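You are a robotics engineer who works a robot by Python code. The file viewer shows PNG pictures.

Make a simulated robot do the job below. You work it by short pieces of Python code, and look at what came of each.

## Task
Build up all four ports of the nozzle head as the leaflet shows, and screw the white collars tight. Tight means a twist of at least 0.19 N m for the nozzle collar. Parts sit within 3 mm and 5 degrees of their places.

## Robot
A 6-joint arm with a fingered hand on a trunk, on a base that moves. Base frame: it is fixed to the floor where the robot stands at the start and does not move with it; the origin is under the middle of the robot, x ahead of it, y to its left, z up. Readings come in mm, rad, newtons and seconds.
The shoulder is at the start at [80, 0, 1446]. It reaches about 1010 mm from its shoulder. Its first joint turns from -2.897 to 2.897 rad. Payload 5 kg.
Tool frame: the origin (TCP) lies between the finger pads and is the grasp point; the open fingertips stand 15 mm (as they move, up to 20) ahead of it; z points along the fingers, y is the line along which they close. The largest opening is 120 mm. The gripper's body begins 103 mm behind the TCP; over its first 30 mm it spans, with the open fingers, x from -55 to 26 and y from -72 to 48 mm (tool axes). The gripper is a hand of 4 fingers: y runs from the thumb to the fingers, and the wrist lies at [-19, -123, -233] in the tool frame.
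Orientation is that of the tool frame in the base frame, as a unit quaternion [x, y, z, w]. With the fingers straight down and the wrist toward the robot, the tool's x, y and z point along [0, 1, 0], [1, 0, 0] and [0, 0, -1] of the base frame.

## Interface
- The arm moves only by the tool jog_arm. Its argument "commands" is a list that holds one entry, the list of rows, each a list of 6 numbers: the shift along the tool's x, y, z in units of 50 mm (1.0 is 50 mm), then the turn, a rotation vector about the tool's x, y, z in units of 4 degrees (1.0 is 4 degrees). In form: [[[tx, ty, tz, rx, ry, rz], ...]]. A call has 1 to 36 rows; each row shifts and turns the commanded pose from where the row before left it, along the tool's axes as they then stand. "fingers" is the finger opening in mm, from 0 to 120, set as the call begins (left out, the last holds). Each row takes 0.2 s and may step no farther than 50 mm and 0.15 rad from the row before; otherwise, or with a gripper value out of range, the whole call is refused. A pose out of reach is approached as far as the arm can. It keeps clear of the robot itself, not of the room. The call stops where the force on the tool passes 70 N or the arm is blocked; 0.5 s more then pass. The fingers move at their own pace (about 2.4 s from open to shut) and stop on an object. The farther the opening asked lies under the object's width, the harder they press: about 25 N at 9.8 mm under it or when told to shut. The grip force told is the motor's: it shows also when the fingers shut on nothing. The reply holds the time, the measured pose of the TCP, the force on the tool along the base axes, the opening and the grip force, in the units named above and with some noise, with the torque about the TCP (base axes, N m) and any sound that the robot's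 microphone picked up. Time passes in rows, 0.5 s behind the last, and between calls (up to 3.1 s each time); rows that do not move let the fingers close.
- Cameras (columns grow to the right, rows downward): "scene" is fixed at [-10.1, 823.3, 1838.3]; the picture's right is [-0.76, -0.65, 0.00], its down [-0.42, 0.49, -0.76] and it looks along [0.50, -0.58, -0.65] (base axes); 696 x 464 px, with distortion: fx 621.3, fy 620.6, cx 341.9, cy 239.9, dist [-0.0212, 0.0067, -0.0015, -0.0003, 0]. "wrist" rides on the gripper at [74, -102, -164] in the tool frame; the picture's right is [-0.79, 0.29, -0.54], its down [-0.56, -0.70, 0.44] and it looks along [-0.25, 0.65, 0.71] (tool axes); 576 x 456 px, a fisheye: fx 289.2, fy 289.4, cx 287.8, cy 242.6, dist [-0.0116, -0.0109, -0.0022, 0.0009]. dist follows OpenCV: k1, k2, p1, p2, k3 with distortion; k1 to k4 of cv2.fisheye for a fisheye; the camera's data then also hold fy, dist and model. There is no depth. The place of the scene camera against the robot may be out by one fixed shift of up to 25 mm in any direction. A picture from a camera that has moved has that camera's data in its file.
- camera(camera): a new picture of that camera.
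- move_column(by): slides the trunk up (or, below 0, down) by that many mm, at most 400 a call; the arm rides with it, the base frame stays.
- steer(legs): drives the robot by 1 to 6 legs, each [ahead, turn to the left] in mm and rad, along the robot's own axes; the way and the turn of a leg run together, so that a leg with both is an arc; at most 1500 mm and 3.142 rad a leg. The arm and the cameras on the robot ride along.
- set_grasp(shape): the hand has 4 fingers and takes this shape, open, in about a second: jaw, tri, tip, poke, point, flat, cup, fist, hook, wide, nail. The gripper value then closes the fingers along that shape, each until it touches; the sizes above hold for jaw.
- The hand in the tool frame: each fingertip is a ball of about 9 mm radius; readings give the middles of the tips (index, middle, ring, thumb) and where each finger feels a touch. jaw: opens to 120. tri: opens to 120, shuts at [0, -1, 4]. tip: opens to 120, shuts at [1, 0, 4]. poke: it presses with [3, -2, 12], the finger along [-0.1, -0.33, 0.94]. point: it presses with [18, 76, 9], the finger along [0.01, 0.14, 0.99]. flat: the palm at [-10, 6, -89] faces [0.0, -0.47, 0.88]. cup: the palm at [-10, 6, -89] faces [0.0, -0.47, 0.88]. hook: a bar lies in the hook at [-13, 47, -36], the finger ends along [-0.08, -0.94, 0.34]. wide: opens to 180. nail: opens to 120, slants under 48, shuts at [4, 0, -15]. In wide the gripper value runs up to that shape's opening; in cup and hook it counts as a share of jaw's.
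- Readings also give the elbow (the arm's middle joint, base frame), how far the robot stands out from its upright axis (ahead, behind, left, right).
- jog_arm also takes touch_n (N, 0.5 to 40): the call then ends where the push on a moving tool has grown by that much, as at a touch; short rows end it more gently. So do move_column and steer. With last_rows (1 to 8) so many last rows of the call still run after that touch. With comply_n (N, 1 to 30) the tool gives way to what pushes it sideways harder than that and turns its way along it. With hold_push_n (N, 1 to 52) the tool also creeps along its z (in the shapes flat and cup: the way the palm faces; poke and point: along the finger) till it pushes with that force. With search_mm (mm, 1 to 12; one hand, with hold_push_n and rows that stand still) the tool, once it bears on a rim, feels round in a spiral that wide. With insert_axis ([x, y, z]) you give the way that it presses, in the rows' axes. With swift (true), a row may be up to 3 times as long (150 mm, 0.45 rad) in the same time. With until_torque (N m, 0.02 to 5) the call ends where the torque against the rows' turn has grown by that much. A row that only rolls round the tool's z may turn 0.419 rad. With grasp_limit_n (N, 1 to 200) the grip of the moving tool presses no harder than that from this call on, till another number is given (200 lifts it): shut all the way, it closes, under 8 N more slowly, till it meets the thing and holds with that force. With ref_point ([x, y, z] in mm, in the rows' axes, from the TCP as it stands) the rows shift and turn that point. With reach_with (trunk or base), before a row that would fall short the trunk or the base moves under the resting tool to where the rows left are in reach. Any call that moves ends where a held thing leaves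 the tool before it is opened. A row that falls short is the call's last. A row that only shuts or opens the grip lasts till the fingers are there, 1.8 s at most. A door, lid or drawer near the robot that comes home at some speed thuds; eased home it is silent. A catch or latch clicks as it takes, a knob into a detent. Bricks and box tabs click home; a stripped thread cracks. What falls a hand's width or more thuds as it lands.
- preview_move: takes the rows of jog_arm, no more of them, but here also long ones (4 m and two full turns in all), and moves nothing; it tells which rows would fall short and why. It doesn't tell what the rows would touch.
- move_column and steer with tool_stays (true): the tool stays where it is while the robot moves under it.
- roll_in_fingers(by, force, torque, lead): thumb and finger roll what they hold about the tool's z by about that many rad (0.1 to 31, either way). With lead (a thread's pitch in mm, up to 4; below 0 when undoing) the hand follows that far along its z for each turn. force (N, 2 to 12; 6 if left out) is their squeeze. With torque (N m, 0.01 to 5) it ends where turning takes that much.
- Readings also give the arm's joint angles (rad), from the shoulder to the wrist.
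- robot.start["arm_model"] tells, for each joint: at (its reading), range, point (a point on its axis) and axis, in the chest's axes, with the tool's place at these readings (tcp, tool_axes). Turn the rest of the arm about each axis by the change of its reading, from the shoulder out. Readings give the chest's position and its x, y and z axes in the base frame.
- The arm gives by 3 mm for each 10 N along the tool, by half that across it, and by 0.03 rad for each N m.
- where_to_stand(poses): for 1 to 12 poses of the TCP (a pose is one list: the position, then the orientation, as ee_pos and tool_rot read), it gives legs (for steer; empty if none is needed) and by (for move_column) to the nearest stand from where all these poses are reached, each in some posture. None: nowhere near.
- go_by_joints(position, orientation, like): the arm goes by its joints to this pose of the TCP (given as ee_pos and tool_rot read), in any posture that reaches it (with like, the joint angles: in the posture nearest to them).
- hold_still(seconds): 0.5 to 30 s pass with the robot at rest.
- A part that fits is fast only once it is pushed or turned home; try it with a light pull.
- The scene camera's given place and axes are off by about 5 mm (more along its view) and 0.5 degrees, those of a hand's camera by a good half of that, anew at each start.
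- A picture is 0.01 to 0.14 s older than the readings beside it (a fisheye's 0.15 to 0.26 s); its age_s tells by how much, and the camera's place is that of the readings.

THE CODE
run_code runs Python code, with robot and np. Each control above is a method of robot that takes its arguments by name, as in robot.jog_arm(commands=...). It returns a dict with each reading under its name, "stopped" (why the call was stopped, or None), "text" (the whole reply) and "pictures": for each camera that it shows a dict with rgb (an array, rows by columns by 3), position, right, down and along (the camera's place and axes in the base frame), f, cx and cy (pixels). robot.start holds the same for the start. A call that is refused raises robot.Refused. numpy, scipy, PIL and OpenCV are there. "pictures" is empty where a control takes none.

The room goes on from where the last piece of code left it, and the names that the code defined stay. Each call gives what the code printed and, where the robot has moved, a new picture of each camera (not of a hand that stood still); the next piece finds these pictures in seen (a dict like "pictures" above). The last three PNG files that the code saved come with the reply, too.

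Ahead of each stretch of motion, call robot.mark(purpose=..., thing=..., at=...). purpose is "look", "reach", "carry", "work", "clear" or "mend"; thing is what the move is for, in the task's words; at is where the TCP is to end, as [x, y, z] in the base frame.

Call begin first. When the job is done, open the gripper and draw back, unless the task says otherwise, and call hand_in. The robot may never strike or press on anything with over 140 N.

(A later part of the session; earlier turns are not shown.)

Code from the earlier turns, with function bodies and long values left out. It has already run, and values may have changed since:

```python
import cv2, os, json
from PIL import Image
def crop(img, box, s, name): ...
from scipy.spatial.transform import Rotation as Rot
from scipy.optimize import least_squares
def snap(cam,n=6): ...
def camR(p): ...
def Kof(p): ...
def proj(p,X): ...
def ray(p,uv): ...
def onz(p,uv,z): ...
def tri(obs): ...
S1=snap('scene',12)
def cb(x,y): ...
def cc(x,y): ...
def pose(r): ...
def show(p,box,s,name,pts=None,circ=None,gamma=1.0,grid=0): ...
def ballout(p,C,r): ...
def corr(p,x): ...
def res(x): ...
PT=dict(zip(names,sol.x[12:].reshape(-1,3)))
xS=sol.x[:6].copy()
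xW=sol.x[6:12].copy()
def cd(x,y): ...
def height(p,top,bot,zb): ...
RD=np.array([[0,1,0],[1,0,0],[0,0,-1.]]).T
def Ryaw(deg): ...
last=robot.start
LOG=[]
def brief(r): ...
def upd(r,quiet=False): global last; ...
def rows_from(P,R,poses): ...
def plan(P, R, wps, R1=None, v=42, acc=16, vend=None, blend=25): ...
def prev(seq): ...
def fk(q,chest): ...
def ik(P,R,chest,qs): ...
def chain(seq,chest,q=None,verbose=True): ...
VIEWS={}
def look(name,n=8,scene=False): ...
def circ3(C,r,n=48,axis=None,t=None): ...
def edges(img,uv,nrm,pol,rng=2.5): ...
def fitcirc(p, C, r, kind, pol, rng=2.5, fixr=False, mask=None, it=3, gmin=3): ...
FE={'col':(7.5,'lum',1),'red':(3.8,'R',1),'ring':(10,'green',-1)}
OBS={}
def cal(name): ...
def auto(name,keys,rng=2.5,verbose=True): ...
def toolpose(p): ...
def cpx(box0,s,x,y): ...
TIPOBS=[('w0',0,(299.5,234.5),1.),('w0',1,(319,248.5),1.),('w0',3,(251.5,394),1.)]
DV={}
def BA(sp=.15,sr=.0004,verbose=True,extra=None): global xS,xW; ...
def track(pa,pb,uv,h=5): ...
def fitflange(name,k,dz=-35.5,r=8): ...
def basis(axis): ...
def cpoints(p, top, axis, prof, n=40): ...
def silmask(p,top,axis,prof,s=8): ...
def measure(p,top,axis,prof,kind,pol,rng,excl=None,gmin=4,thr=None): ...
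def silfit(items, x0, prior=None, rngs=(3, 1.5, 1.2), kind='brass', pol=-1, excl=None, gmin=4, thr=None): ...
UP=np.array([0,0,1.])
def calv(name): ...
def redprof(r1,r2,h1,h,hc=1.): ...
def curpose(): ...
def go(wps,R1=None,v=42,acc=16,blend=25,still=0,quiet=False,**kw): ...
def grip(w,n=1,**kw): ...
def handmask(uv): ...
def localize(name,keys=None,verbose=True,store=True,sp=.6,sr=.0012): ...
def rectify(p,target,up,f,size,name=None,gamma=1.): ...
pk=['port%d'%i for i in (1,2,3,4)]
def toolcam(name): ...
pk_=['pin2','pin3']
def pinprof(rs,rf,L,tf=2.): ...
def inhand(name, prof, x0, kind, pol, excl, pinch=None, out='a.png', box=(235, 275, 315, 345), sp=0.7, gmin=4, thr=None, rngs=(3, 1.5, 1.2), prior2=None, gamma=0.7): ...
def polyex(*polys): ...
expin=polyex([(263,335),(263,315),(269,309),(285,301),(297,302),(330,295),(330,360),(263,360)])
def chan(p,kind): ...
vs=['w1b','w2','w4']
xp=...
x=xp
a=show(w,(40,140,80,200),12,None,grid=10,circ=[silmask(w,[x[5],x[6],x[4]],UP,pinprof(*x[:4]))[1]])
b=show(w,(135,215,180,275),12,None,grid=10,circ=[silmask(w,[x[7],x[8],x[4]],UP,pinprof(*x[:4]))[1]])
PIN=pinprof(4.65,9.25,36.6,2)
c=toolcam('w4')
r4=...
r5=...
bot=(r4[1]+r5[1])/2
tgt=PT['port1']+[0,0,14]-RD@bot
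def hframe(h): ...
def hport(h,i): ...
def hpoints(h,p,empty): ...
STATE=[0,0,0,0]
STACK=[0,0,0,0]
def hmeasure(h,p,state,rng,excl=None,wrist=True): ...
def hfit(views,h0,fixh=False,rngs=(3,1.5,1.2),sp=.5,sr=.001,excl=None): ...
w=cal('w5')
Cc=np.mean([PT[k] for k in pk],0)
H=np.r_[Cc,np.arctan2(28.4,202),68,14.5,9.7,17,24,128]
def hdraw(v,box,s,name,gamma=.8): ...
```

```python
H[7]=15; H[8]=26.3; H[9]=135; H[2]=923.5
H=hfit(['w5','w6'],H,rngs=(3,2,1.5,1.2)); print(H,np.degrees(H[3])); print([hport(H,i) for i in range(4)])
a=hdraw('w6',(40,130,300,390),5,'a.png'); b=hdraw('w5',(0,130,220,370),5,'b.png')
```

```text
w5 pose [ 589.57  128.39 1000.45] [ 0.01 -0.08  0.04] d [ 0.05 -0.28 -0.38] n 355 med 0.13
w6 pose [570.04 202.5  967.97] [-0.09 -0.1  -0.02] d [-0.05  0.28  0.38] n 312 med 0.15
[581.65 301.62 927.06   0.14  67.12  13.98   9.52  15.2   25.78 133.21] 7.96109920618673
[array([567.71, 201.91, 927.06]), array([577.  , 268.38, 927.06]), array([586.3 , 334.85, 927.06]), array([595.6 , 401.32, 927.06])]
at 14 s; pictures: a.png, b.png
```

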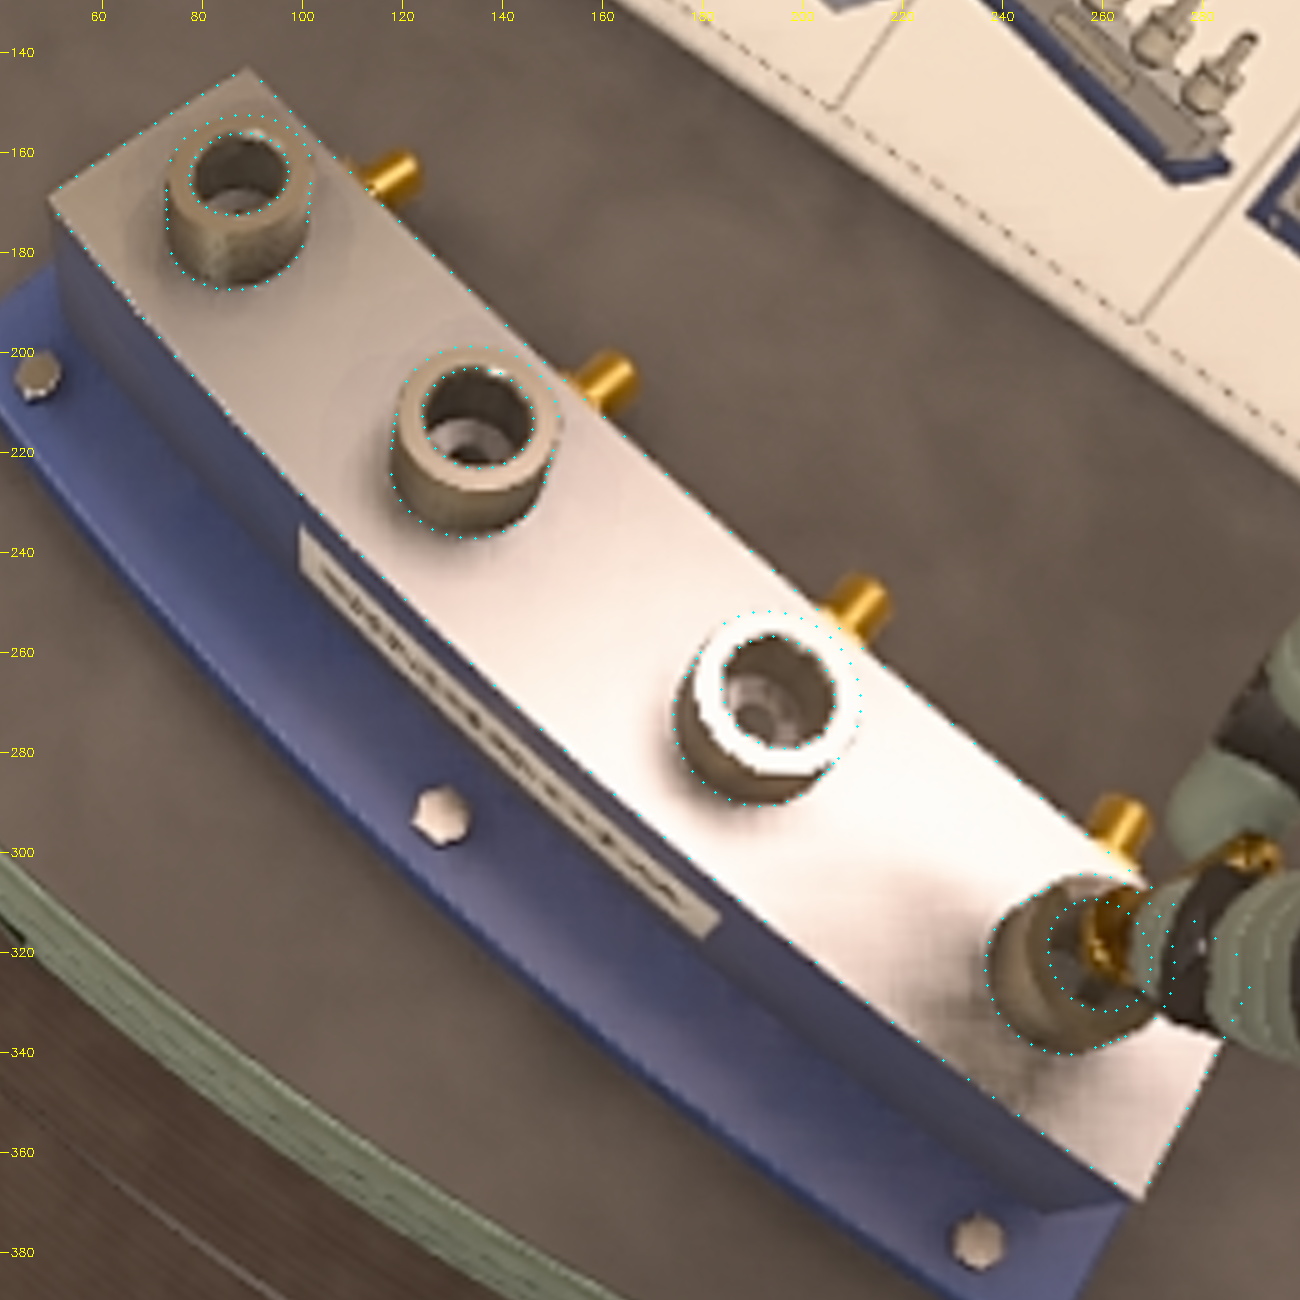

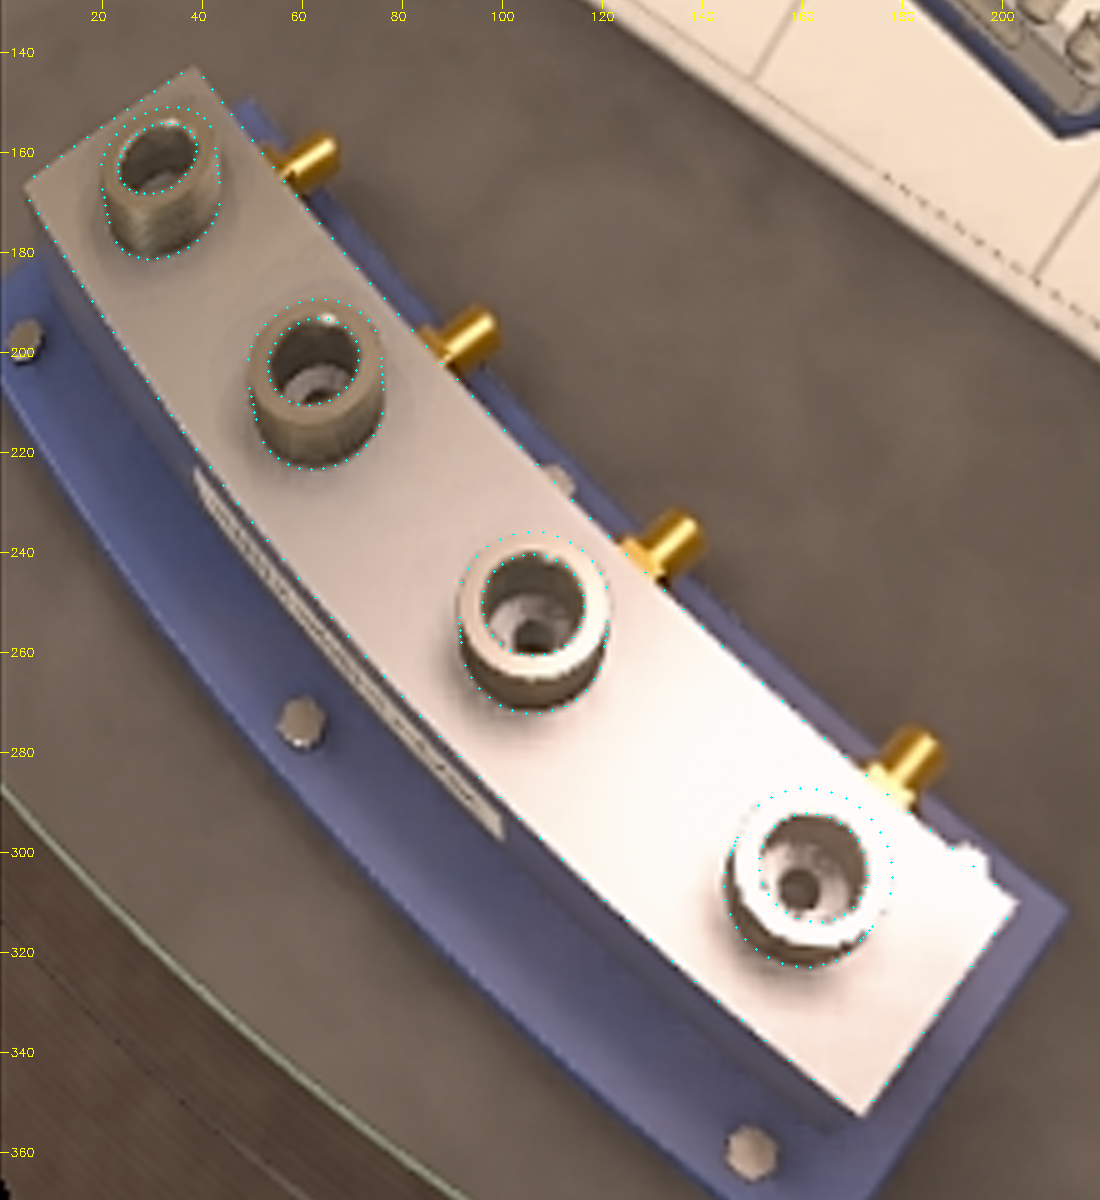

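```python
def hobs(v):
    # write the four rim centres of this view, as the head fit sees them
    c=calv(v)
    for i in range(4): OBS[(v,'port%d'%(i+1))]=(proj(c,hport(H,i))[0],.12)
hobs('w5'); hobs('w6')
# head fit in the scene picture: shift of the camera only
Sx=corr(S1,xS); d=np.zeros(3)
for rng in (2.5,1.5,1.2):
    c=corr(Sx,np.r_[d,0,0,0]); i,E,n,kd=hmeasure(H,c,[0]*4,rng,wrist=False)
    s=least_squares(lambda d:np.sum((proj(corr(Sx,np.r_[d,0,0,0]),hpoints(H,c,[0]*4)[0][i])-E)*n,1),d,loss='soft_l1',f_scale=.2); d=s.x
print(d,np.median(abs(s.fun)))
c=corr(Sx,np.r_[d,0,0,0])
for i in range(4): u=proj(c,hport(H,i))[0]; print(u,OBS[('w0_s','port%d'%(i+1))]); OBS[('w0_s','port%d'%(i+1))]=(u,.12)
w=calv('w6')
for k in ['red2','red3','colC']:
    f=fitcirc(w,PT[k],*FE[k[:3]]); print(k,f)
    if f['rms']<.2 and f['n']>44: OBS[('w6',k)]=(f['uv'],.2)
def ex(x,X):
    p=np.array([X[k] for k in pk]); return (np.diff(p,2,axis=0)/.05).ravel()
BA(sp=.45,sr=.001,extra=ex); print(np.linalg.norm(PT['port4']-PT['port1'])/3, np.linalg.norm(PT['pin4']-PT['pin1'])/3)
s6=corr(VIEWS['w6_s'],xS); P,R=toolpose(corr(VIEWS['w6'],DV['w6']))
show(s6,(300,265,355,325),16,'a.png',grid=10,gamma=.7,circ=[proj(s6,circ3(P+R@bot,9)),proj(s6,circ3(PT['port1'],14))]+[ballout(s6,P+R@t,8) for t in VIEWS['w6']['tips'][[0,3]]])
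```

```text
[-0.84  0.03 15.94] 0.17320763441699769
[325.71 303.66] (array([325.59, 303.63]), 0.25)
[299.28 320.69] (array([299.31, 320.73]), 0.25)
[271.33 338.68] (array([271.35, 338.59]), 0.25)
[241.74 357.72] (array([241.72, 357.63]), 0.25)
red2 {'C': array([628.72, -24.56, 901.86]), 'r': np.float64(4.875817648016447), 'uv': array([406.14, 360.48]), 'rms': np.float64(0.08319077790310458), 'n': 48}
red3 {'C': array([ 695.08, -132.5 ,  901.83]), 'r': np.float64(36.453809608847486), 'uv': array([444.21, 345.24]), 'rms': np.float64(0.11261583220652835), 'n': 10}
colC {'C': array([ 631.48, -213.28,  913.84]), 'r': np.float64(5.828692596033704), 'uv': array([468.24, 389.6 ]), 'rms': np.float64(0.30335019832493393), 'n': 29}
cost 15.795965914798643 S [-2.18 13.05 -8.49] [-3.67  4.24 13.29] W [-1.14 -1.8  -0.94] [ 3.79 -0.41  2.24]
  w0 rms 0.12 [-0.04  0.04] [ 0.07 -0.14 -0.02  0.24  0.27  0.25]
  w0_s rms 0.08 [-0.02 -0.02] 
  w1b rms 0.05 [ 0.   -0.01] [ 0.11  0.21 -0.24  0.23 -0.26  0.02]
  w2 rms 0.06 [-0.  0.] [-0.38 -0.4   0.56 -0.38 -0.47  0.19]
  w4 rms 0.04 [0.01 0.  ] [-0.07  0.15 -0.01  0.14  0.4  -0.5 ]
  w5 rms 0.03 [ 0.01 -0.01] [ 0.9  -0.23 -0.52  0.47  0.38 -0.42]
  w6 rms 0.05 [-0.02  0.02] [-0.23  0.41  0.29 -0.89 -0.19  0.73]
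  w0tip0 rms 0.53 [-0.13 -0.74] 
  w0tip1 rms 0.58 [-0.37 -0.73] 
  w0tip3 rms 0.86 [1.15 0.38] 
  w1btip0 rms 0.26 [-0.15  0.33] 
  w2tip0 rms 0.23 [-0.33 -0.02] 
colA [695.44  66.49 914.18]; colB [ 743.91 -127.07  914.19]; colC [ 632.14 -210.97  914.17]; colD [ 876.44 -262.55  914.2 ]; noz1 [810.39  42.58 932.3 ]; noz2 [815.74 -58.09 932.29]; noz3 [ 820.17 -157.86  932.29]; noz4 [ 824.88 -257.57  932.3 ]; pin1 [626.32  32.32 913.98]; pin2 [631.09 -66.91 913.98]; pin3 [ 636.09 -166.51  913.99]; pin4 [ 640.61 -266.32  913.99]; port1 [568.85 200.88 923.78]; port2 [578.42 268.36 923.78]; port3 [587.98 335.84 923.77]; port4 [597.55 403.32 923.77]; red1 [695.62 -10.28 902.19]; red2 [627.25 -23.28 902.23]; red3 [ 673.43 -116.76  902.18]; red4 [ 779.36 -243.43  902.18]; ring1 [900.65  29.53 879.12]; ring2 [892.68 -24.05 879.11]; ring3 [ 900.07 -200.38  879.12]; ring4 [ 687.09 -292.57  879.12]; 
68.15443920127991 99.66094013472151
at 14 s; pictures: a.png
```

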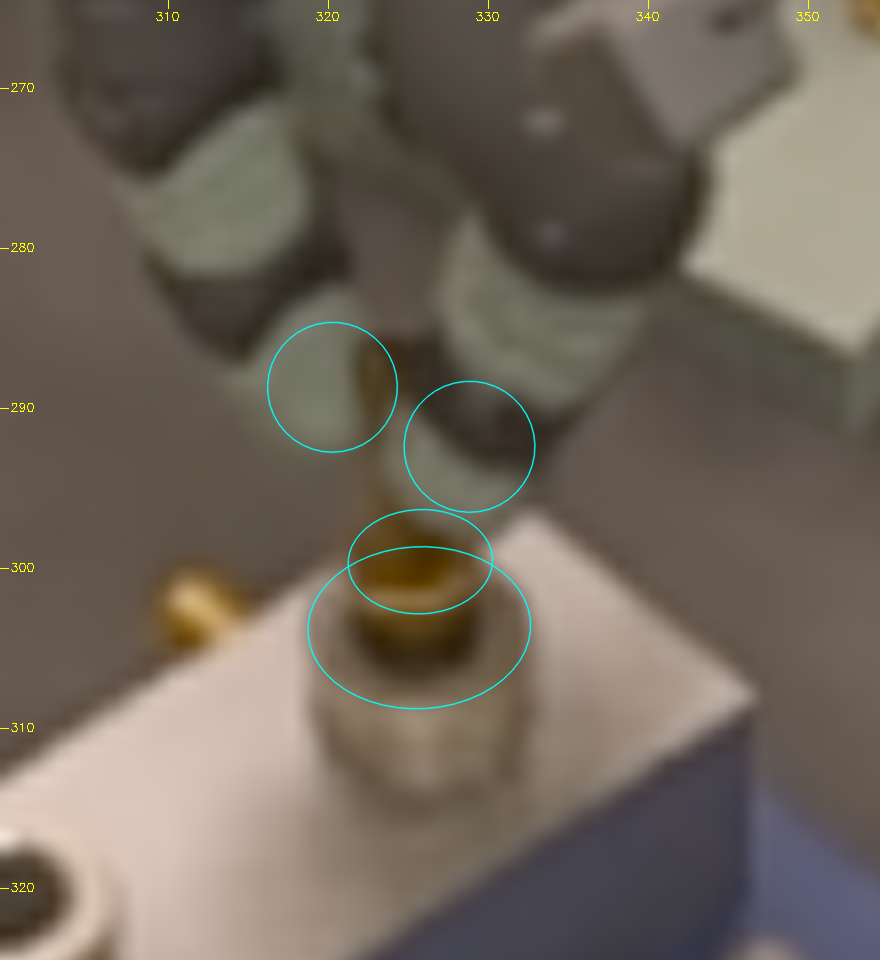

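```python
def down(steps,touch=2.,lat=(0,0),still=0,**kw):
    # straight down in the base frame; lat (base x,y) is spread over the first two rows
    P,R=curpose(); rows=[]
    for i,s in enumerate(steps):
        d=np.array([0,0,-s],float)
        if i<2: d[:2]+=np.array(lat)/2
        rows.append([float(v) for v in R.T@d/50]+[0.,0.,0.])
    if touch: kw['touch_n']=touch
    r=upd(robot.jog_arm(commands=[rows+[[0.]*6]*still],**kw)); P2,_=curpose(); print('    cam-pose',P2,'moved',P2-P); return r
down([3,3]+[2]*11,touch=2,lat=(-.2,0))
w=look('w7',scene=True); w=cal('w7')
show(w,(215,275,315,355),10,'a.png',grid=10,gamma=.8)
```

```text
t=16.9 P=[570.8 202.7 944.3] rot=[0. 0. 0.] F=[-0.3, -0.6, -0.6] M=[-0.02, 0.05, 0.02] w=3.5 g=9.9 stop=stopped in row 13: the force on the tool changed by as much as was asked; the commanded pose now lies on the row's line, as far along as the tool got
    fingertips: [[2.0, 8.9, 4.8], [-11.2, -2.5, -69.8], [-32.7, -4.3, -77.1], [0.3, -12.1, 2.9]] | touch: [[0.7, 2.9, 5.1], -, -, [0.6, -5.8, 5.2]] | joints allow a turn about the tool's z of: [1.047, -2.094] | stopped in row 13: the force on the tool changed by as much as was asked; the commanded pose now lies on the row's line, as far along as the tool got
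    cam-pose [569.45 203.81 944.99] moved [ -0.59   1.1  -23.42]
w7 cam in tool [  73.1 -103.5 -163.2] [-34.88  48.11 140.54]
at 17 s; pictures: scene, wrist, a.png
```

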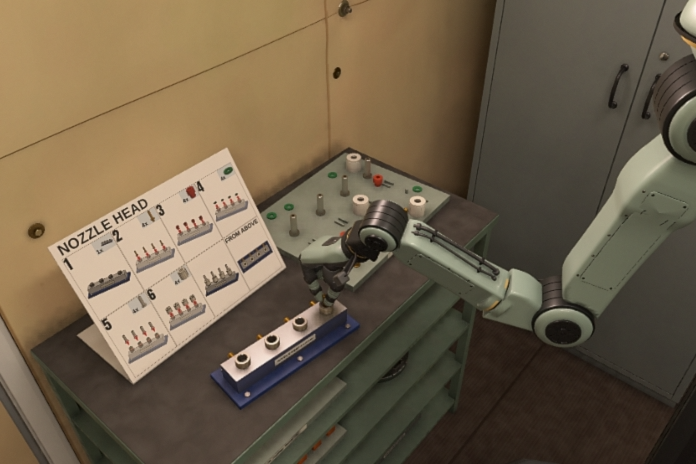

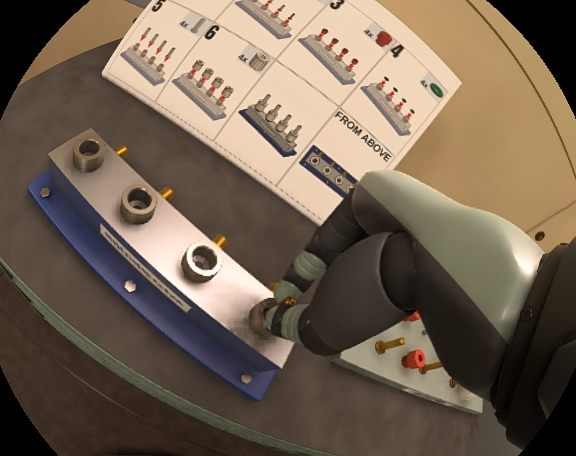

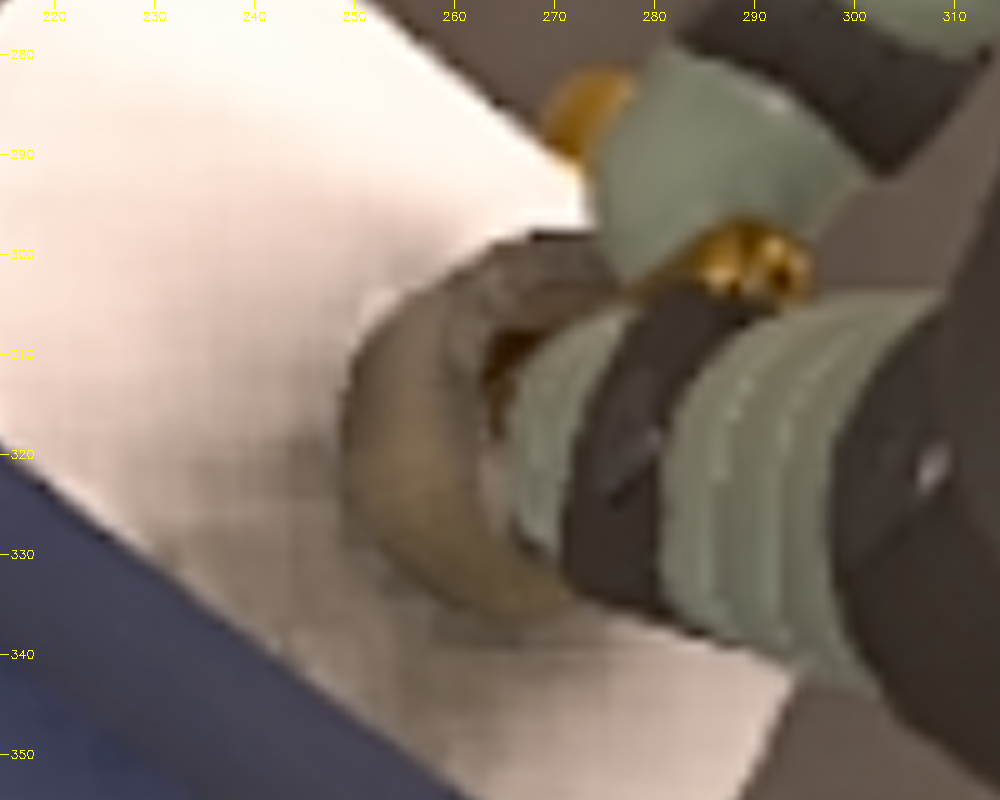

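```python
robot.mark(purpose='clear',thing='brass pin',at=[570,203,975])
grip(24,n=2)
w=look('w8'); w=cal('w8')
show(w,(215,275,315,355),10,'a.png',grid=10,gamma=.8)
robot.mark(purpose='reach',thing='brass pin',at=[626,32,914])
P,R=curpose()
go([P+[0,0,32],(622,45,972),PT['pin1']+[0.5,-.5,24]],RD,still=3,blend=22)
w=look('w9',scene=True); w=cal('w9')
show(w,(0,0,576,456),2,'b.png',grid=50)
show(corr(VIEWS['w9_s'],xS),(290,275,360,335),14,'c.png',grid=10,gamma=.8)
```

```text
t=18.7 P=[571.1 202.8 944.6] rot=[0. 0. 0.] F=[-0.4, 0.1, -0.5] M=[0.0, 0.02, -0.01] w=23.3 g=0.0 stop=None
    mean force: [-0.54, -0.14, -0.22] | fingertips: [[0.0, 20.8, 5.4], [-12.2, -4.0, -56.3], [-32.6, -8.5, -65.7], [0.3, -24.2, 3.7]] | joints allow a turn about the tool's z of: [1.047, -2.094]
w8 cam in tool [  73.1 -103.5 -163.1] [-34.86  48.14 140.54]
t=21.1 P=[628.5  29.8 935.1] rot=[0.16 0.16 0.  ] F=[0.6, 0.0, -0.1] M=[0.0, -0.03, 0.01] w=23.3 g=0.1 stop=None
    mean force: [0.13, 0.02, -0.23] | fingertips: [[0.0, 20.8, 5.4], [-11.1, -4.1, -55.8], [-32.6, -8.5, -65.7], [0.3, -24.2, 3.7]] | joints allow a turn about the tool's z of: [1.571, -1.92]
    cam-pose [627.5   30.51 937.99] [0.07 0.01 0.07] miss [ 0.68 -1.31  0.01]
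w9 cam in tool [  72.47 -103.47 -165.3 ] [-34.82  48.24 140.48]
at 21 s; pictures: scene, wrist, a.png, b.png, c.png
```

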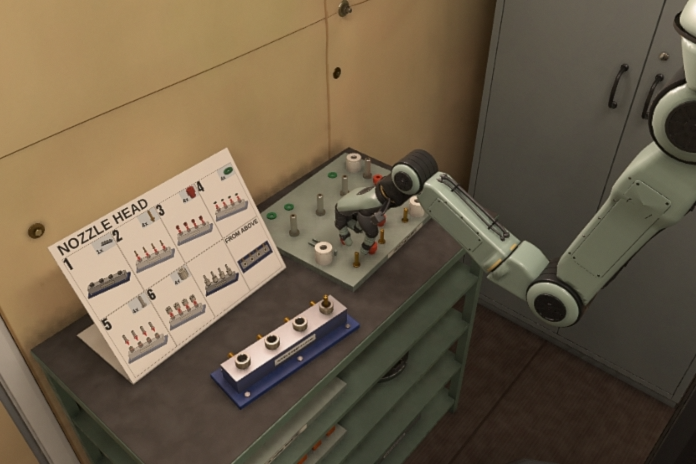

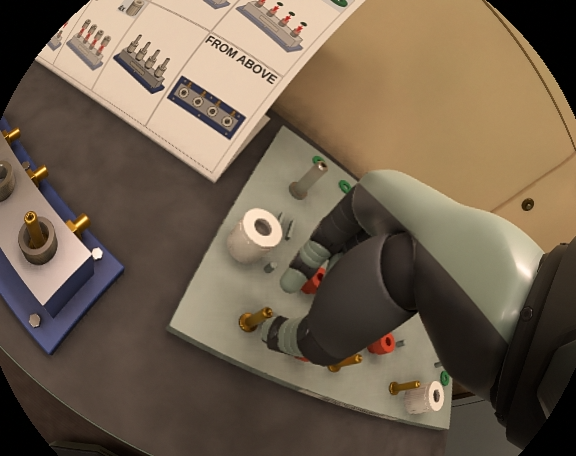

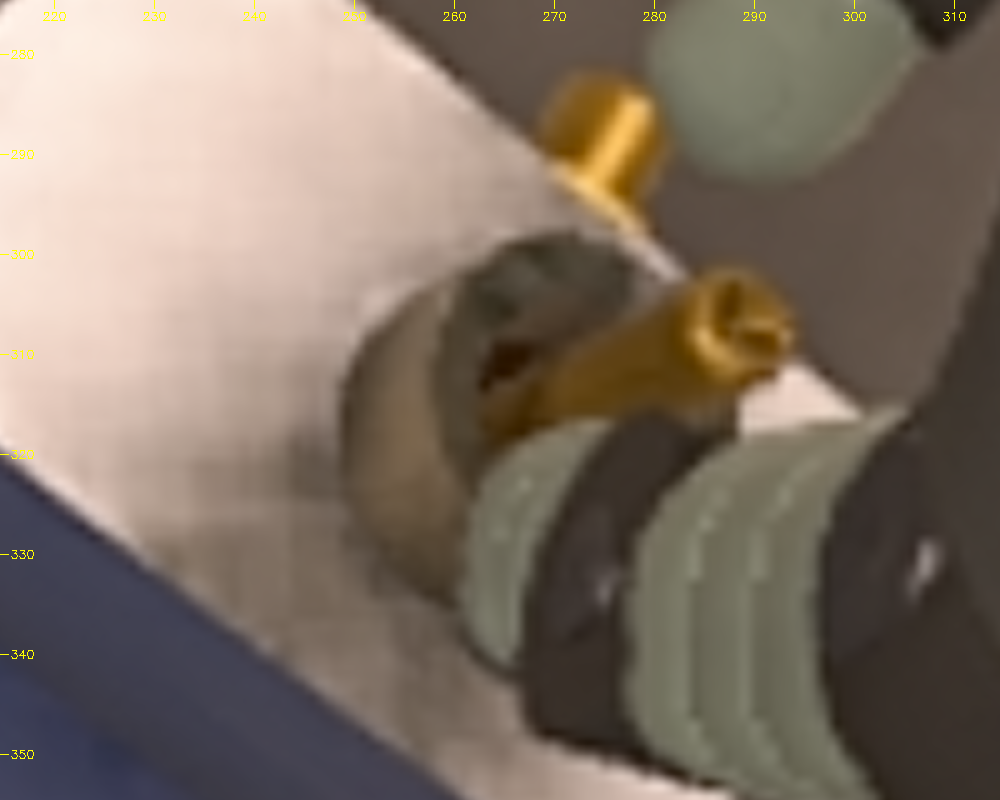

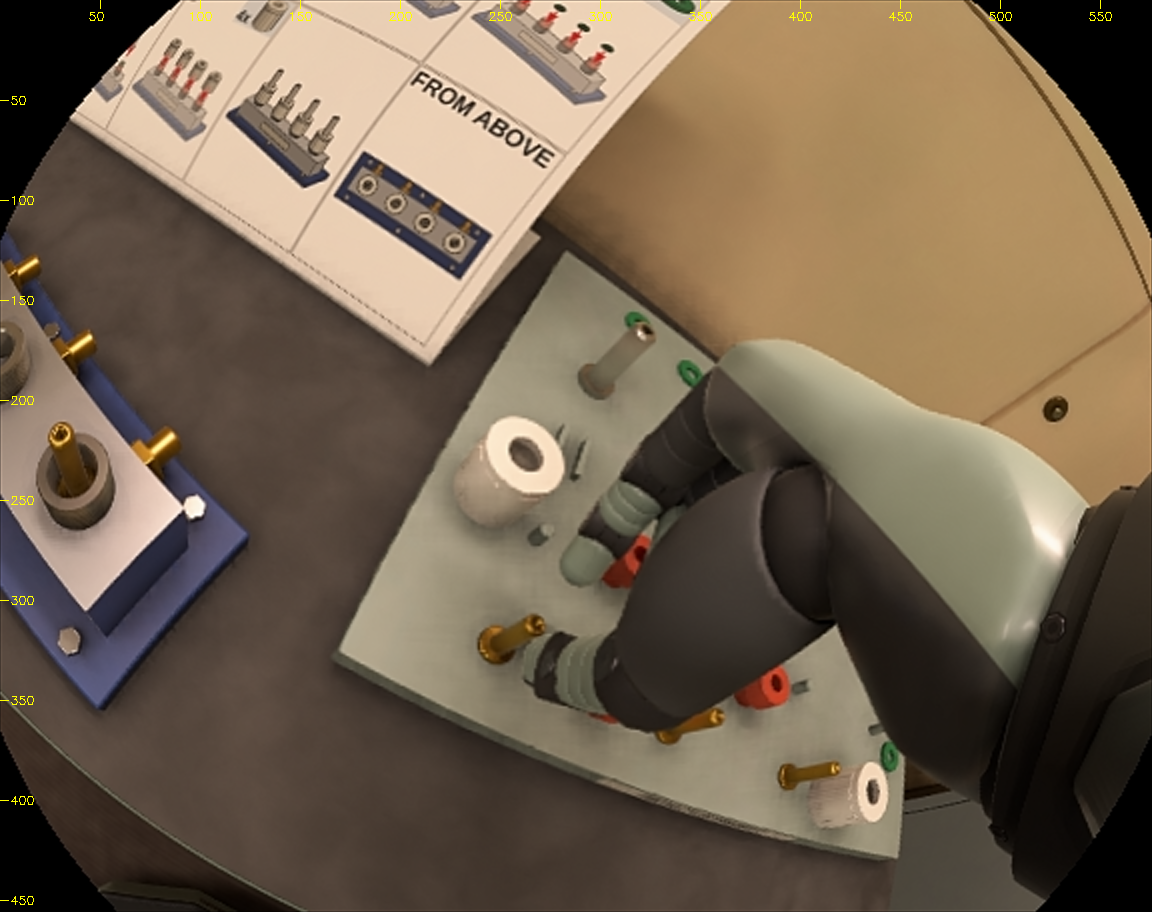

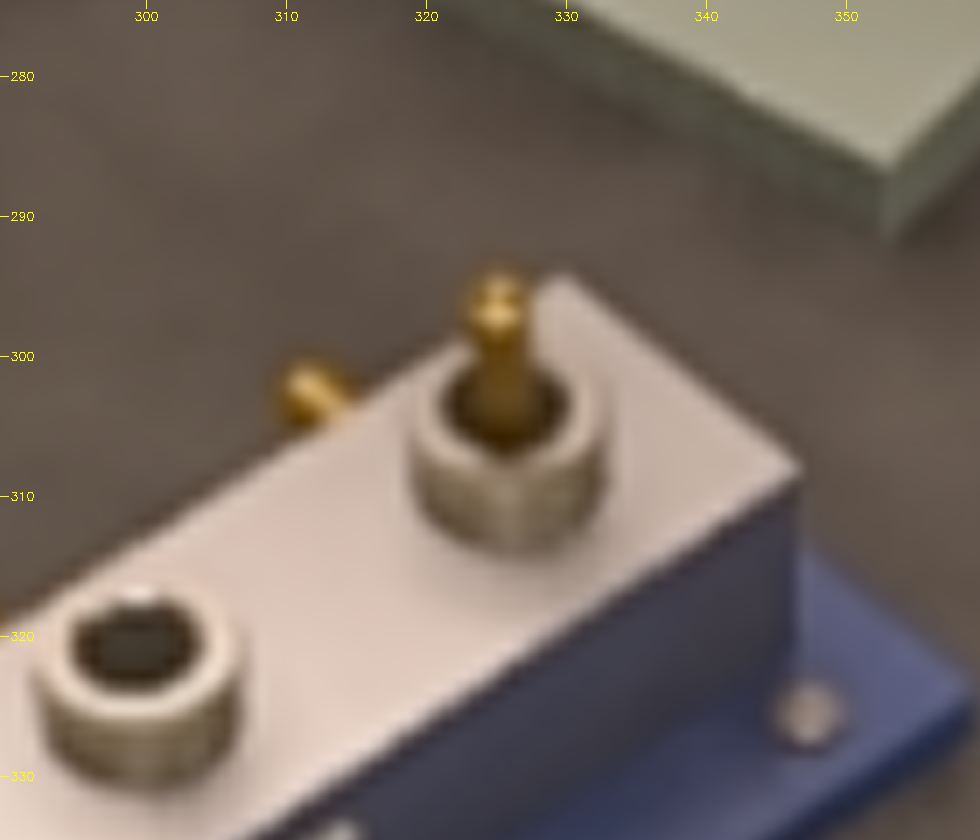

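```python
def setH():
    p=np.array([PT[k] for k in pk]); d=p[3]-p[0]; sc=np.linalg.norm(d)/3/H[4]
    H[:3]=p.mean(0); H[3]=np.arctan2(d[0],d[1]); H[4:]*=sc
setH(); print(H)
VIEWS['w7']['state']=[1,0,0,0]; VIEWS['w8']['state']=[1,0,0,0]; VIEWS['w9']['state']=[1,0,0,0]
for v in ['w8','w9']: hfit([v],H,fixh=True,rngs=(3,2,1.2),sp=1.5,sr=.002)
hobs('w8'); OBS[('w9','port1')]=(proj(calv('w9'),hport(H,0))[0],.15)
hdraw('w9',(0,130,140,360),5,'a.png')
w=calv('w9')
for k in ['colA','red3','colC']:
    f=fitcirc(w,PT[k],*FE[k[:3]],rng=3); print(k,f)
    if f['rms']<.25 and f['n']>44: OBS[('w9',k)]=(f['uv'],.15)
a=show(w,(230,295,290,345),12,None,grid=10,gamma=.8,pts=proj(w,PT['pin1'])); b=show(w,(15,200,65,250),12,None,grid=10,gamma=.8)
Image.fromarray(np.hstack([a,b])).save('b.png')
```

```text
[583.2  302.1  923.78   0.14  68.15  14.2    9.67  15.44  26.18 135.26]
w8 pose [570.39 203.36 946.1 ] [-0.07 -0.14 -0.01] d [ 1.16 -0.28 -0.14] n 284 med 0.16
w9 pose [627.71  29.9  937.39] [0.05 0.01 0.03] d [0.12 0.39 0.74] n 104 med 0.14
colA {'C': array([695.89,  66.04, 914.18]), 'r': np.float64(8.672402512197367), 'uv': array([262.7 , 226.66]), 'rms': np.float64(0.18578597873262312), 'n': 48}
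red3 {'C': array([ 674.22, -117.93,  902.18]), 'r': np.float64(4.871962597400727), 'uv': array([387.86, 341.14]), 'rms': np.float64(0.16729296560338153), 'n': 48}
colC {'C': array([ 632.58, -212.53,  914.17]), 'r': np.float64(8.293978023429899), 'uv': array([436.14, 395.45]), 'rms': np.float64(0.15830750640147895), 'n': 48}
at 21 s; pictures: a.png, b.png
```

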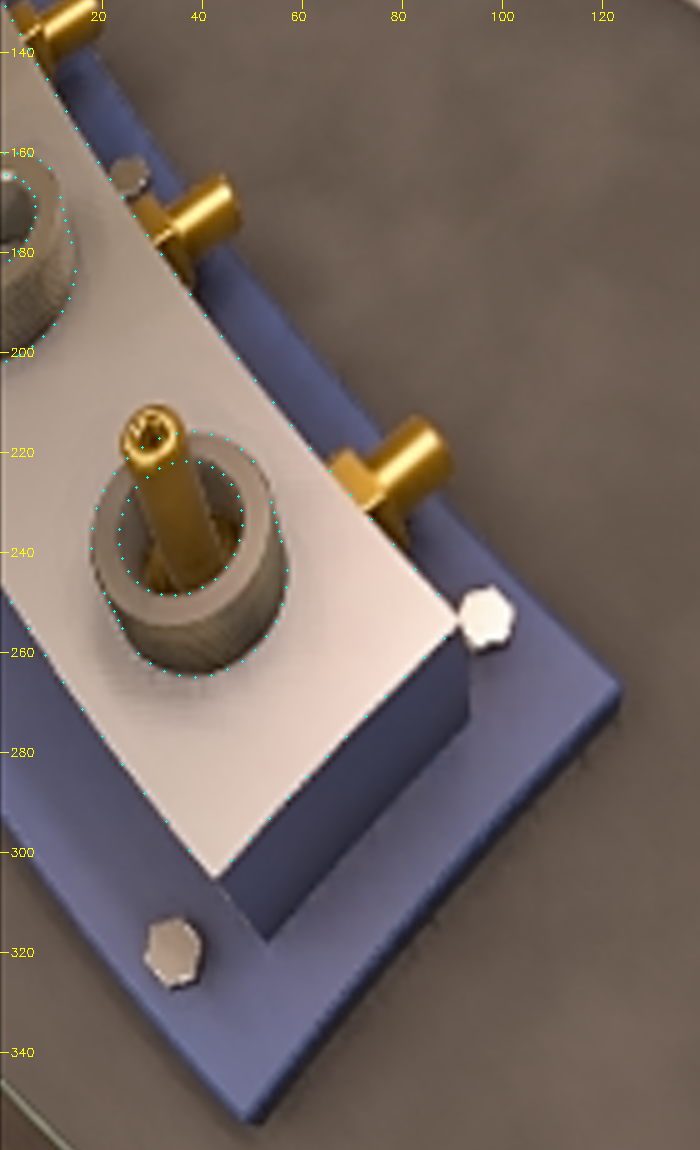

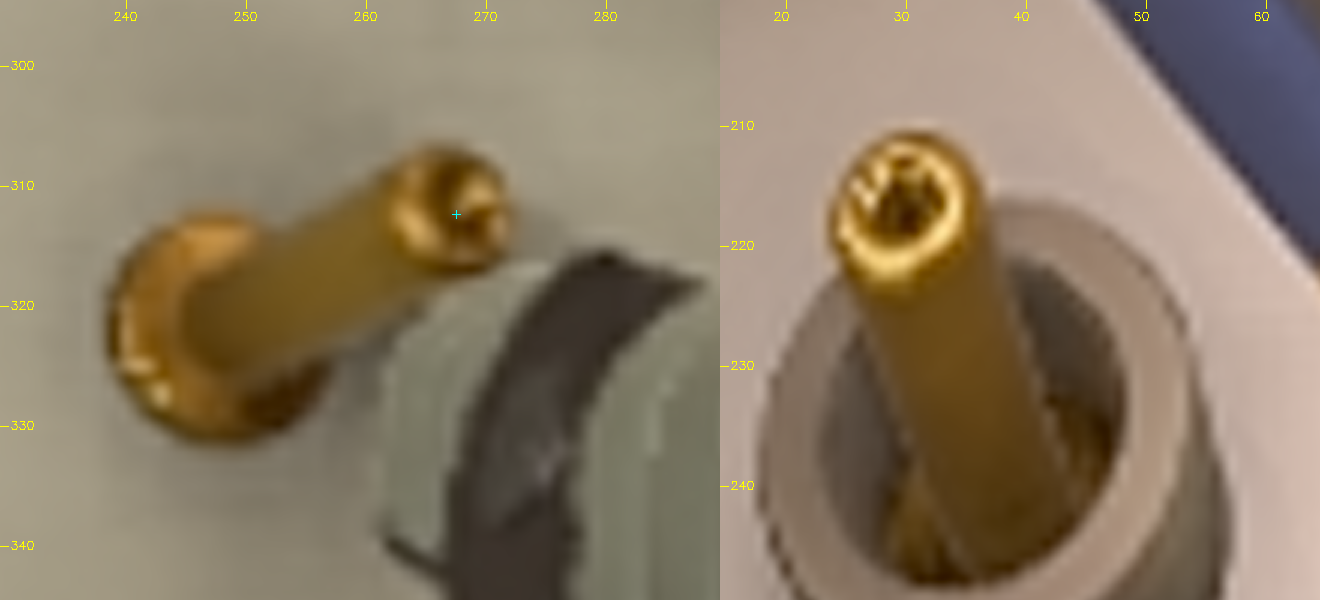

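```python
OBS[('w9','pin1')]=(np.array([267.4,311.7]),.3)
OBS[('w9','stem1')]=(np.array([29.9,216.4]),.25); OBS[('w8','stem1')]=(np.array([288.3,307.2]),.3); OBS[('w9_s','stem1')]=(np.array([325.2,296.0]),.4)
PT['stem1']=PT['port1']+[0,0,21]
BA(sp=.6,sr=.001,extra=ex); setH(); print(H, PT['stem1']-PT['port1'])
for v in ['w0','w1b','w2','w4','w5','w6','w8','w9']:
    P,R=toolpose(corr(VIEWS[v],DV[v])); Pc,_=toolpose(VIEWS[v]); l=VIEWS[v].get('last') or robot.start
    pf=fk(np.array(l['joint angles']),np.array(l['chest position']))[0]
    print(v,P,'cam-est',Pc-P,'ee-est',np.array(l['ee_pos'])-P,'fk-est',pf-P)
P,R=toolpose(corr(VIEWS['w8'],DV['w8'])); print('stem1 in tool at w8',R.T@(PT['stem1']-P))
P,R=toolpose(corr(VIEWS['w4'],DV['w4'])); print('pin4 in tool at w4',R.T@(PT['pin4']-P))
```

```text
cost 18.869219524331186 S [-1.83 14.32 -8.11] [-2.88  3.98 13.27] W [-1.09 -1.77 -0.94] [ 3.94 -0.64  2.19]
  w0 rms 0.13 [-0.03  0.05] [ 0.12 -0.19 -0.01  0.21  0.31  0.13]
  w0_s rms 0.09 [-0.04 -0.01] 
  w1b rms 0.06 [ 0.   -0.01] [ 0.12  0.19 -0.28  0.24 -0.24 -0.05]
  w2 rms 0.06 [-0.  0.] [-0.46 -0.44  0.56 -0.37 -0.4   0.08]
  w4 rms 0.04 [0. 0.] [-0.11  0.14 -0.02  0.22  0.4  -0.57]
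  w5 rms 0.03 [ 0.02 -0.01] [ 0.63 -0.25 -0.74  0.38  0.44 -0.91]
  w6 rms 0.04 [-0.01  0.02] [-0.51  0.53  0.14 -0.68 -0.14  0.44]
  w8 rms 0.09 [ 0.02 -0.05] [ 0.88 -0.41 -0.3   0.18  0.11  0.25]
  w9 rms 0.06 [-0.01  0.03] [-0.31  0.51  0.84 -0.28 -0.34  0.7 ]
  w9_s rms 0.11 [-0.03  0.16] 
  w0tip0 rms 0.53 [-0.12 -0.74] 
  w0tip1 rms 0.58 [-0.37 -0.73] 
  w0tip3 rms 0.83 [1.11 0.38] 
  w1btip0 rms 0.26 [-0.15  0.34] 
  w2tip0 rms 0.23 [-0.33 -0.01] 
colA [695.35  66.58 914.16]; colB [ 743.91 -126.98  914.16]; colC [ 632.14 -210.92  914.15]; colD [ 876.48 -262.44  914.17]; noz1 [810.3   42.69 932.3 ]; noz2 [815.71 -57.99 932.3 ]; noz3 [ 820.18 -157.78  932.3 ]; noz4 [ 824.91 -257.5   932.3 ]; pin1 [626.5   33.03 913.64]; pin2 [631.2  -66.64 913.65]; pin3 [ 636.23 -166.4   913.66]; pin4 [ 640.77 -266.35  913.66]; port1 [568.58 201.1  923.83]; port2 [578.11 268.55 923.82]; port3 [587.64 336.   923.81]; port4 [597.17 403.46 923.8 ]; red1 [695.6  -10.16 902.15]; red2 [627.21 -23.16 902.18]; red3 [ 673.45 -116.68  902.15]; red4 [ 779.41 -243.35  902.14]; ring1 [900.58  29.64 879.15]; ring2 [892.62 -23.95 879.14]; ring3 [ 900.06 -200.28  879.14]; ring4 [ 687.1  -292.53  879.14]; stem1 [569.12 201.33 945.31]; 
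[582.87 302.28 923.82   0.14  68.12  14.19   9.66  15.43  26.17 135.2 ] [ 0.54  0.23 21.48]
w0 [ 509.36 -502.31 1189.11] cam-est [-0.21  0.01 -0.21] ee-est [-0.16  0.11 -0.21] fk-est [ 0.54 -0.37  0.01]
w1b [ 609.17 -318.43 1040.86] cam-est [ 0.26  0.07 -0.17] ee-est [-0.47 -0.27 -0.96] fk-est [ 0.83 -0.99 -0.99]
w2 [ 642.13 -266.87  937.09] cam-est [-0.45 -0.5   0.52] ee-est [-0.03 -1.13  0.01] fk-est [ 0.86 -1.32 -1.05]
w4 [ 641.12 -266.16  912.27] cam-est [0.08 0.04 0.04] ee-est [-1.42  0.06  0.03] fk-est [ 0.77 -1.12 -1.19]
w5 [ 589.17  127.6  1000.99] cam-est [ 0.02  0.24 -1.07] ee-est [ 1.23 -0.1  -0.19] fk-est [ 1.05 -0.42 -1.4 ]
w6 [569.49 202.74 967.73] cam-est [ 0.55 -0.04  0.68] ee-est [ 0.01 -0.74 -0.83] fk-est [ 1.63 -0.79 -1.13]
w8 [570.18 203.58 946.1 ] cam-est [-0.38  0.37 -0.89] ee-est [ 0.92 -0.78 -1.5 ] fk-est [ 0.95 -0.56 -1.62]
w9 [627.53  30.31 936.93] cam-est [-0.03  0.2   1.06] ee-est [ 0.97 -0.51 -1.83] fk-est [ 0.86 -0.05 -1.52]
stem1 in tool at w8 [-2.25 -1.06  0.79]
pin4 in tool at w4 [-0.2  -0.34 -1.39]
at 21 s; pictures: none, as the robot has not moved
```

```python
def blendP(p,l):
    Pc,R=toolpose(p); pf=fk(np.array(l['joint angles']),np.array(l['chest position']))[0]
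    return .25*Pc+.2*np.array(l['ee_pos'])+.55*(pf-[.7,-.4,-.7])
def rebase(p,l):
    if p.get('rebased'): return
    Pc,R=toolpose(p); p['position']=p['position']+blendP(p,l)-Pc; p['rebased']=True
for v,p in VIEWS.items():
    if not v.endswith('_s'): rebase(p,p.get('last') or robot.start)
def look(name,n=8,scene=False):
    p=snap('wrist',n); p['tips']=np.array(last['fingertips']); p['last']=LOG[-1]; rebase(p,last); p['state']=list(STATE); VIEWS[name]=p
    if scene: VIEWS[name+'_s']=snap('scene',n)
    return p
def curpose():
    p=robot.camera(camera='wrist')['pictures']['wrist']; return blendP(p,last),toolpose(p)[1]
RAYC=np.array([-.01,.2,.98]); LAM=[-6.1]
def ex(x,X):
    p=np.array([X[k] for k in pk]); return np.r_[(np.diff(p,2,axis=0)/.05).ravel(),(x[6:9]@RAYC-LAM[0])/.1]
TIPOBS[:]=[('w0',0,(299.5,234.5),1.),('w0',1,(319,248.5),1.),('w1b',0,(292.3,276.5),.8),('w2',0,(290.8,282.0),.8),('w2',3,(274.3,330),1.5),('w1b',3,(272,336.5),1.5)]
for k in PT: PT[k]=PT[k]+[-2.5,1.8,4]
BA(sp=.4,sr=.001,extra=ex); setH(); print(H, PT['stem1']-PT['port1'])
P,R=toolpose(corr(VIEWS['w9'],DV['w9'])); print('pose',P,'pin1 in tool',R.T@(PT['pin1']-P))
```

```text
cost 108.09929358095044 S [ -1.43  13.8  -13.17] [-2.33  4.37 13.66] W [-0.99 -1.98 -3.38] [ 4.65 -1.1   3.31]
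  w0 rms 0.14 [-0.04  0.04] [-0.25 -0.1   0.1   0.28 -0.55 -0.13]
  w0_s rms 0.14 [-0.01 -0.04] 
  w1b rms 0.14 [-0.03 -0.04] [ 0.03 -0.09 -0.87  1.08 -0.82  0.38]
  w2 rms 0.08 [-0.02 -0.  ] [-0.32 -0.62 -0.91  0.54 -0.81  0.66]
  w4 rms 0.04 [ 0. -0.] [-0.04 -0.5  -0.76  1.55  0.17  0.05]
  w5 rms 0.25 [ 0.2  -0.02] [ 0.22 -0.36 -3.28  0.59  0.6  -1.39]
  w6 rms 0.29 [ 0.19 -0.  ] [-0.5  -0.07 -2.66  0.85  0.16  1.1 ]
  w8 rms 0.10 [-0.05 -0.05] [ 0.42 -0.72 -3.15  0.92 -0.01  0.26]
  w9 rms 0.19 [ 0.   -0.04] [ 0.51 -0.32 -3.11  0.43  1.43  0.53]
  w9_s rms 0.23 [-0.12  0.3 ] 
  w0tip0 rms 0.21 [-0.22 -0.2 ] 
  w0tip1 rms 0.51 [-0.62 -0.35] 
  w1btip0 rms 0.34 [-0.15  0.46] 
  w2tip0 rms 0.22 [-0.31  0.05] 
  w2tip3 rms 1.17 [0.33 1.62] 
  w1btip3 rms 1.56 [0.07 2.21] 
colA [693.33  67.63 917.91]; colB [ 741.24 -126.28  918.06]; colC [ 629.91 -209.77  918.  ]; colD [ 873.02 -260.96  918.03]; noz1 [807.91  43.8  936.26]; noz2 [813.09 -57.27 936.26]; noz3 [ 817.28 -156.86  936.26]; noz4 [ 821.78 -256.2   936.26]; pin1 [624.15  34.23 917.59]; pin2 [629.11 -66.26 917.61]; pin3 [ 634.02 -165.53  917.62]; pin4 [ 638.45 -264.81  917.62]; port1 [566.07 202.92 927.77]; port2 [575.6  270.33 927.79]; port3 [585.14 337.74 927.8 ]; port4 [594.69 405.15 927.81]; red1 [693.49  -9.73 905.96]; red2 [625.34 -22.63 905.87]; red3 [ 671.28 -115.94  905.92]; red4 [ 776.53 -241.92  905.95]; ring1 [898.21  30.6  883.04]; ring2 [890.14 -22.79 883.05]; ring3 [ 897.01 -199.07  883.06]; ring4 [ 684.66 -291.03  883.06]; stem1 [566.82 202.98 948.77]; 
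[580.38 304.04 927.79   0.14  68.08  14.18   9.66  15.42  26.15 135.12] [ 0.76  0.06 20.99]
pose [626.3   30.83 939.19] pin1 in tool [ 3.38 -2.16 21.6 ]
at 21 s; pictures: none, as the robot has not moved
```

```python
xW[:3]=[-1.05,-2.5,-5.7]
for v in DV: DV[v]=np.zeros(6)
BA(sp=.4,sr=.001,extra=ex,verbose=False); BA(sp=.4,sr=.001,extra=ex,verbose=False); BA(sp=.4,sr=.001,extra=ex); setH(); print(H, PT['stem1']-PT['port1'])
P,R=toolpose(corr(VIEWS['w9'],DV['w9'])); print('pose',P,'pin1 in tool',R.T@(PT['pin1']-P))
P,R=toolpose(corr(VIEWS['w4'],DV['w4'])); print('pin4 in tool at w4',R.T@(PT['pin4']-P))
c=toolcam('w4'); print(c['position'])
r4=inhand('w4',PIN,np.array([-.5,1.5,-3.5,0,-.06]),'l_B',1,expin,pinch=np.array([.1,-.8,4.7]),out=None,prior2=lambda x:(proj(c,x[:3])[0]-[290.9,300.6])/.4)
```

```text
cost 17.495517039070236 S [ -2.06  14.37 -11.85] [-2.53  4.98 13.57] W [-1.35 -2.38 -5.75] [ 2.84 -0.34  2.27]
  w0 rms 0.13 [-0.03  0.05] [ 0.1   0.08  0.05 -0.1   0.46 -0.15]
  w0_s rms 0.09 [-0.04 -0.01] 
  w1b rms 0.07 [ 0.   -0.01] [ 0.07  0.03 -0.19  0.37 -0.3  -0.03]
  w2 rms 0.07 [-0.01  0.  ] [-0.45 -0.22  0.08 -0.25 -0.56  0.08]
  w4 rms 0.04 [ 0. -0.] [-0.11 -0.02  0.11  0.29  0.34 -0.56]
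  w5 rms 0.03 [ 0.01 -0.01] [ 0.13  0.1  -0.1   0.14  0.2  -0.96]
  w6 rms 0.04 [-0.01  0.02] [-0.36  0.09  0.07 -0.53 -0.26  0.58]
  w8 rms 0.09 [ 0.02 -0.05] [ 0.29 -0.25 -0.2   0.3   0.05  0.37]
  w9 rms 0.07 [0.   0.03] [ 0.16  0.15  0.16 -0.23  0.14  0.7 ]
  w9_s rms 0.11 [-0.03  0.15] 
  w0tip0 rms 0.14 [-0.11 -0.16] 
  w0tip1 rms 0.60 [-0.72 -0.44] 
  w1btip0 rms 0.07 [0.02 0.09] 
  w2tip0 rms 0.27 [-0.12 -0.37] 
  w2tip3 rms 0.67 [0.71 0.62] 
  w1btip3 rms 0.87 [0.49 1.13] 
colA [692.63  67.96 917.1 ]; colB [ 741.13 -125.73  917.12]; colC [ 629.27 -209.65  917.11]; colD [ 873.67 -261.39  917.12]; noz1 [807.57  43.9  935.25]; noz2 [812.96 -56.8  935.25]; noz3 [ 817.39 -156.61  935.25]; noz4 [ 822.11 -256.4   935.26]; pin1 [623.77  34.5  916.61]; pin2 [628.4  -65.26 916.62]; pin3 [ 633.38 -165.09  916.62]; pin4 [ 637.88 -265.15  916.62]; port1 [566.03 202.54 926.72]; port2 [575.6  269.99 926.71]; port3 [585.17 337.43 926.7 ]; port4 [594.73 404.87 926.69]; red1 [692.83  -8.83 905.12]; red2 [624.42 -21.76 905.15]; red3 [ 670.64 -115.37  905.11]; red4 [ 776.56 -242.22  905.11]; ring1 [897.83  30.73 882.04]; ring2 [889.86 -22.89 882.03]; ring3 [ 897.27 -199.23  882.03]; ring4 [ 684.23 -291.37  882.04]; stem1 [566.58 202.77 948.21]; 
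[580.38 303.71 926.71   0.14  68.12  14.19   9.66  15.43  26.16 135.19] [ 0.54  0.23 21.49]
pose [627.81  30.18 936.28] pin1 in tool [ 4.3  -4.04 19.68]
pin4 in tool at w4 [ 1.35 -3.14 -4.67]
[  75.44 -104.43 -167.23]
w4 top [ 0.07  0.27 -6.24] bottom [-0.08 -3.42 30.17] lean deg [-0.23 -5.82] rms 0.23 n 53
at 21 s; pictures: none, as the robot has not moved
```

```python
def handmask(uv):
    poly=np.array([(255,345),(258,318),(272,285),(278,265),(292,243),(355,165),(576,160),(576,456),(520,456),(440,385),(400,325),(345,372),(300,368)],np.float32)
    return np.array([cv2.pointPolygonTest(poly,(float(a),float(b)),False)>-4 for a,b in np.atleast_2d(uv)])
def rowof(d):
    P,R=curpose(); return [float(v) for v in R.T@np.array(d,float)/50]+[0.,0.,0.]
def pinfit(name,k):
    c=calv(name); x,info=silfit([(c,lambda x:([x[0],x[1],PT[k][2]],UP,PIN))],PT[k][:2],kind='l_B',pol=1,excl=lambda uv:handmask(uv)&(uv[:,1]>316))
    print(k,'fit',x,'was',PT[k],'rms %.2f n %d'%(info['rms'],info['n'])); return np.r_[x,PT[k][2]]
PINCH=np.array([.5,-.8,0])
tg=PT['pin1']-RD@(PINCH+[0,0,-3.5]); print(tg)
go([tg+[0,0,12],tg],RD,v=12,acc=8,still=3,blend=5)
look('w10'); P,R=localize('w10',sp=.35,sr=.001); X=pinfit('w10','pin1'); e=R.T@(X-P); print('pin in tool',e)
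show(calv('w10'),(235,255,335,365),10,'a.png',pts=proj(calv('w10'),[X,X-[0,0,36]]),grid=10,gamma=.8)
```

```text
[624.57  34.   913.11]
t=22.6 P=[625.5  31.8 914.6] rot=[ 0.16  0.16 -0.08] F=[-0.1, -0.4, -0.2] M=[-0.02, 0.0, 0.0] w=23.3 g=0.1 stop=None
    mean force: [0.17, -0.23, -0.16] | fingertips: [[0.0, 20.8, 5.4], [-11.1, -4.1, -55.8], [-32.6, -8.5, -65.7], [0.3, -24.2, 3.7]] | joints allow a turn about the tool's z of: [1.571, -1.92]
    cam-pose [624.86  32.42 914.87] [0.05 0.07 0.1 ] miss [ 0.29 -1.58  1.76]
w10 loc [624.86  32.42 914.87] [0.05 0.07 0.1 ] n 0 rms 0.00
pin1 fit [624.93  32.99] was [623.77  34.5  916.61] rms 0.34 n 62
pin in tool [ 0.57  0.08 -1.74]
at 23 s; pictures: scene, wrist, a.png
```

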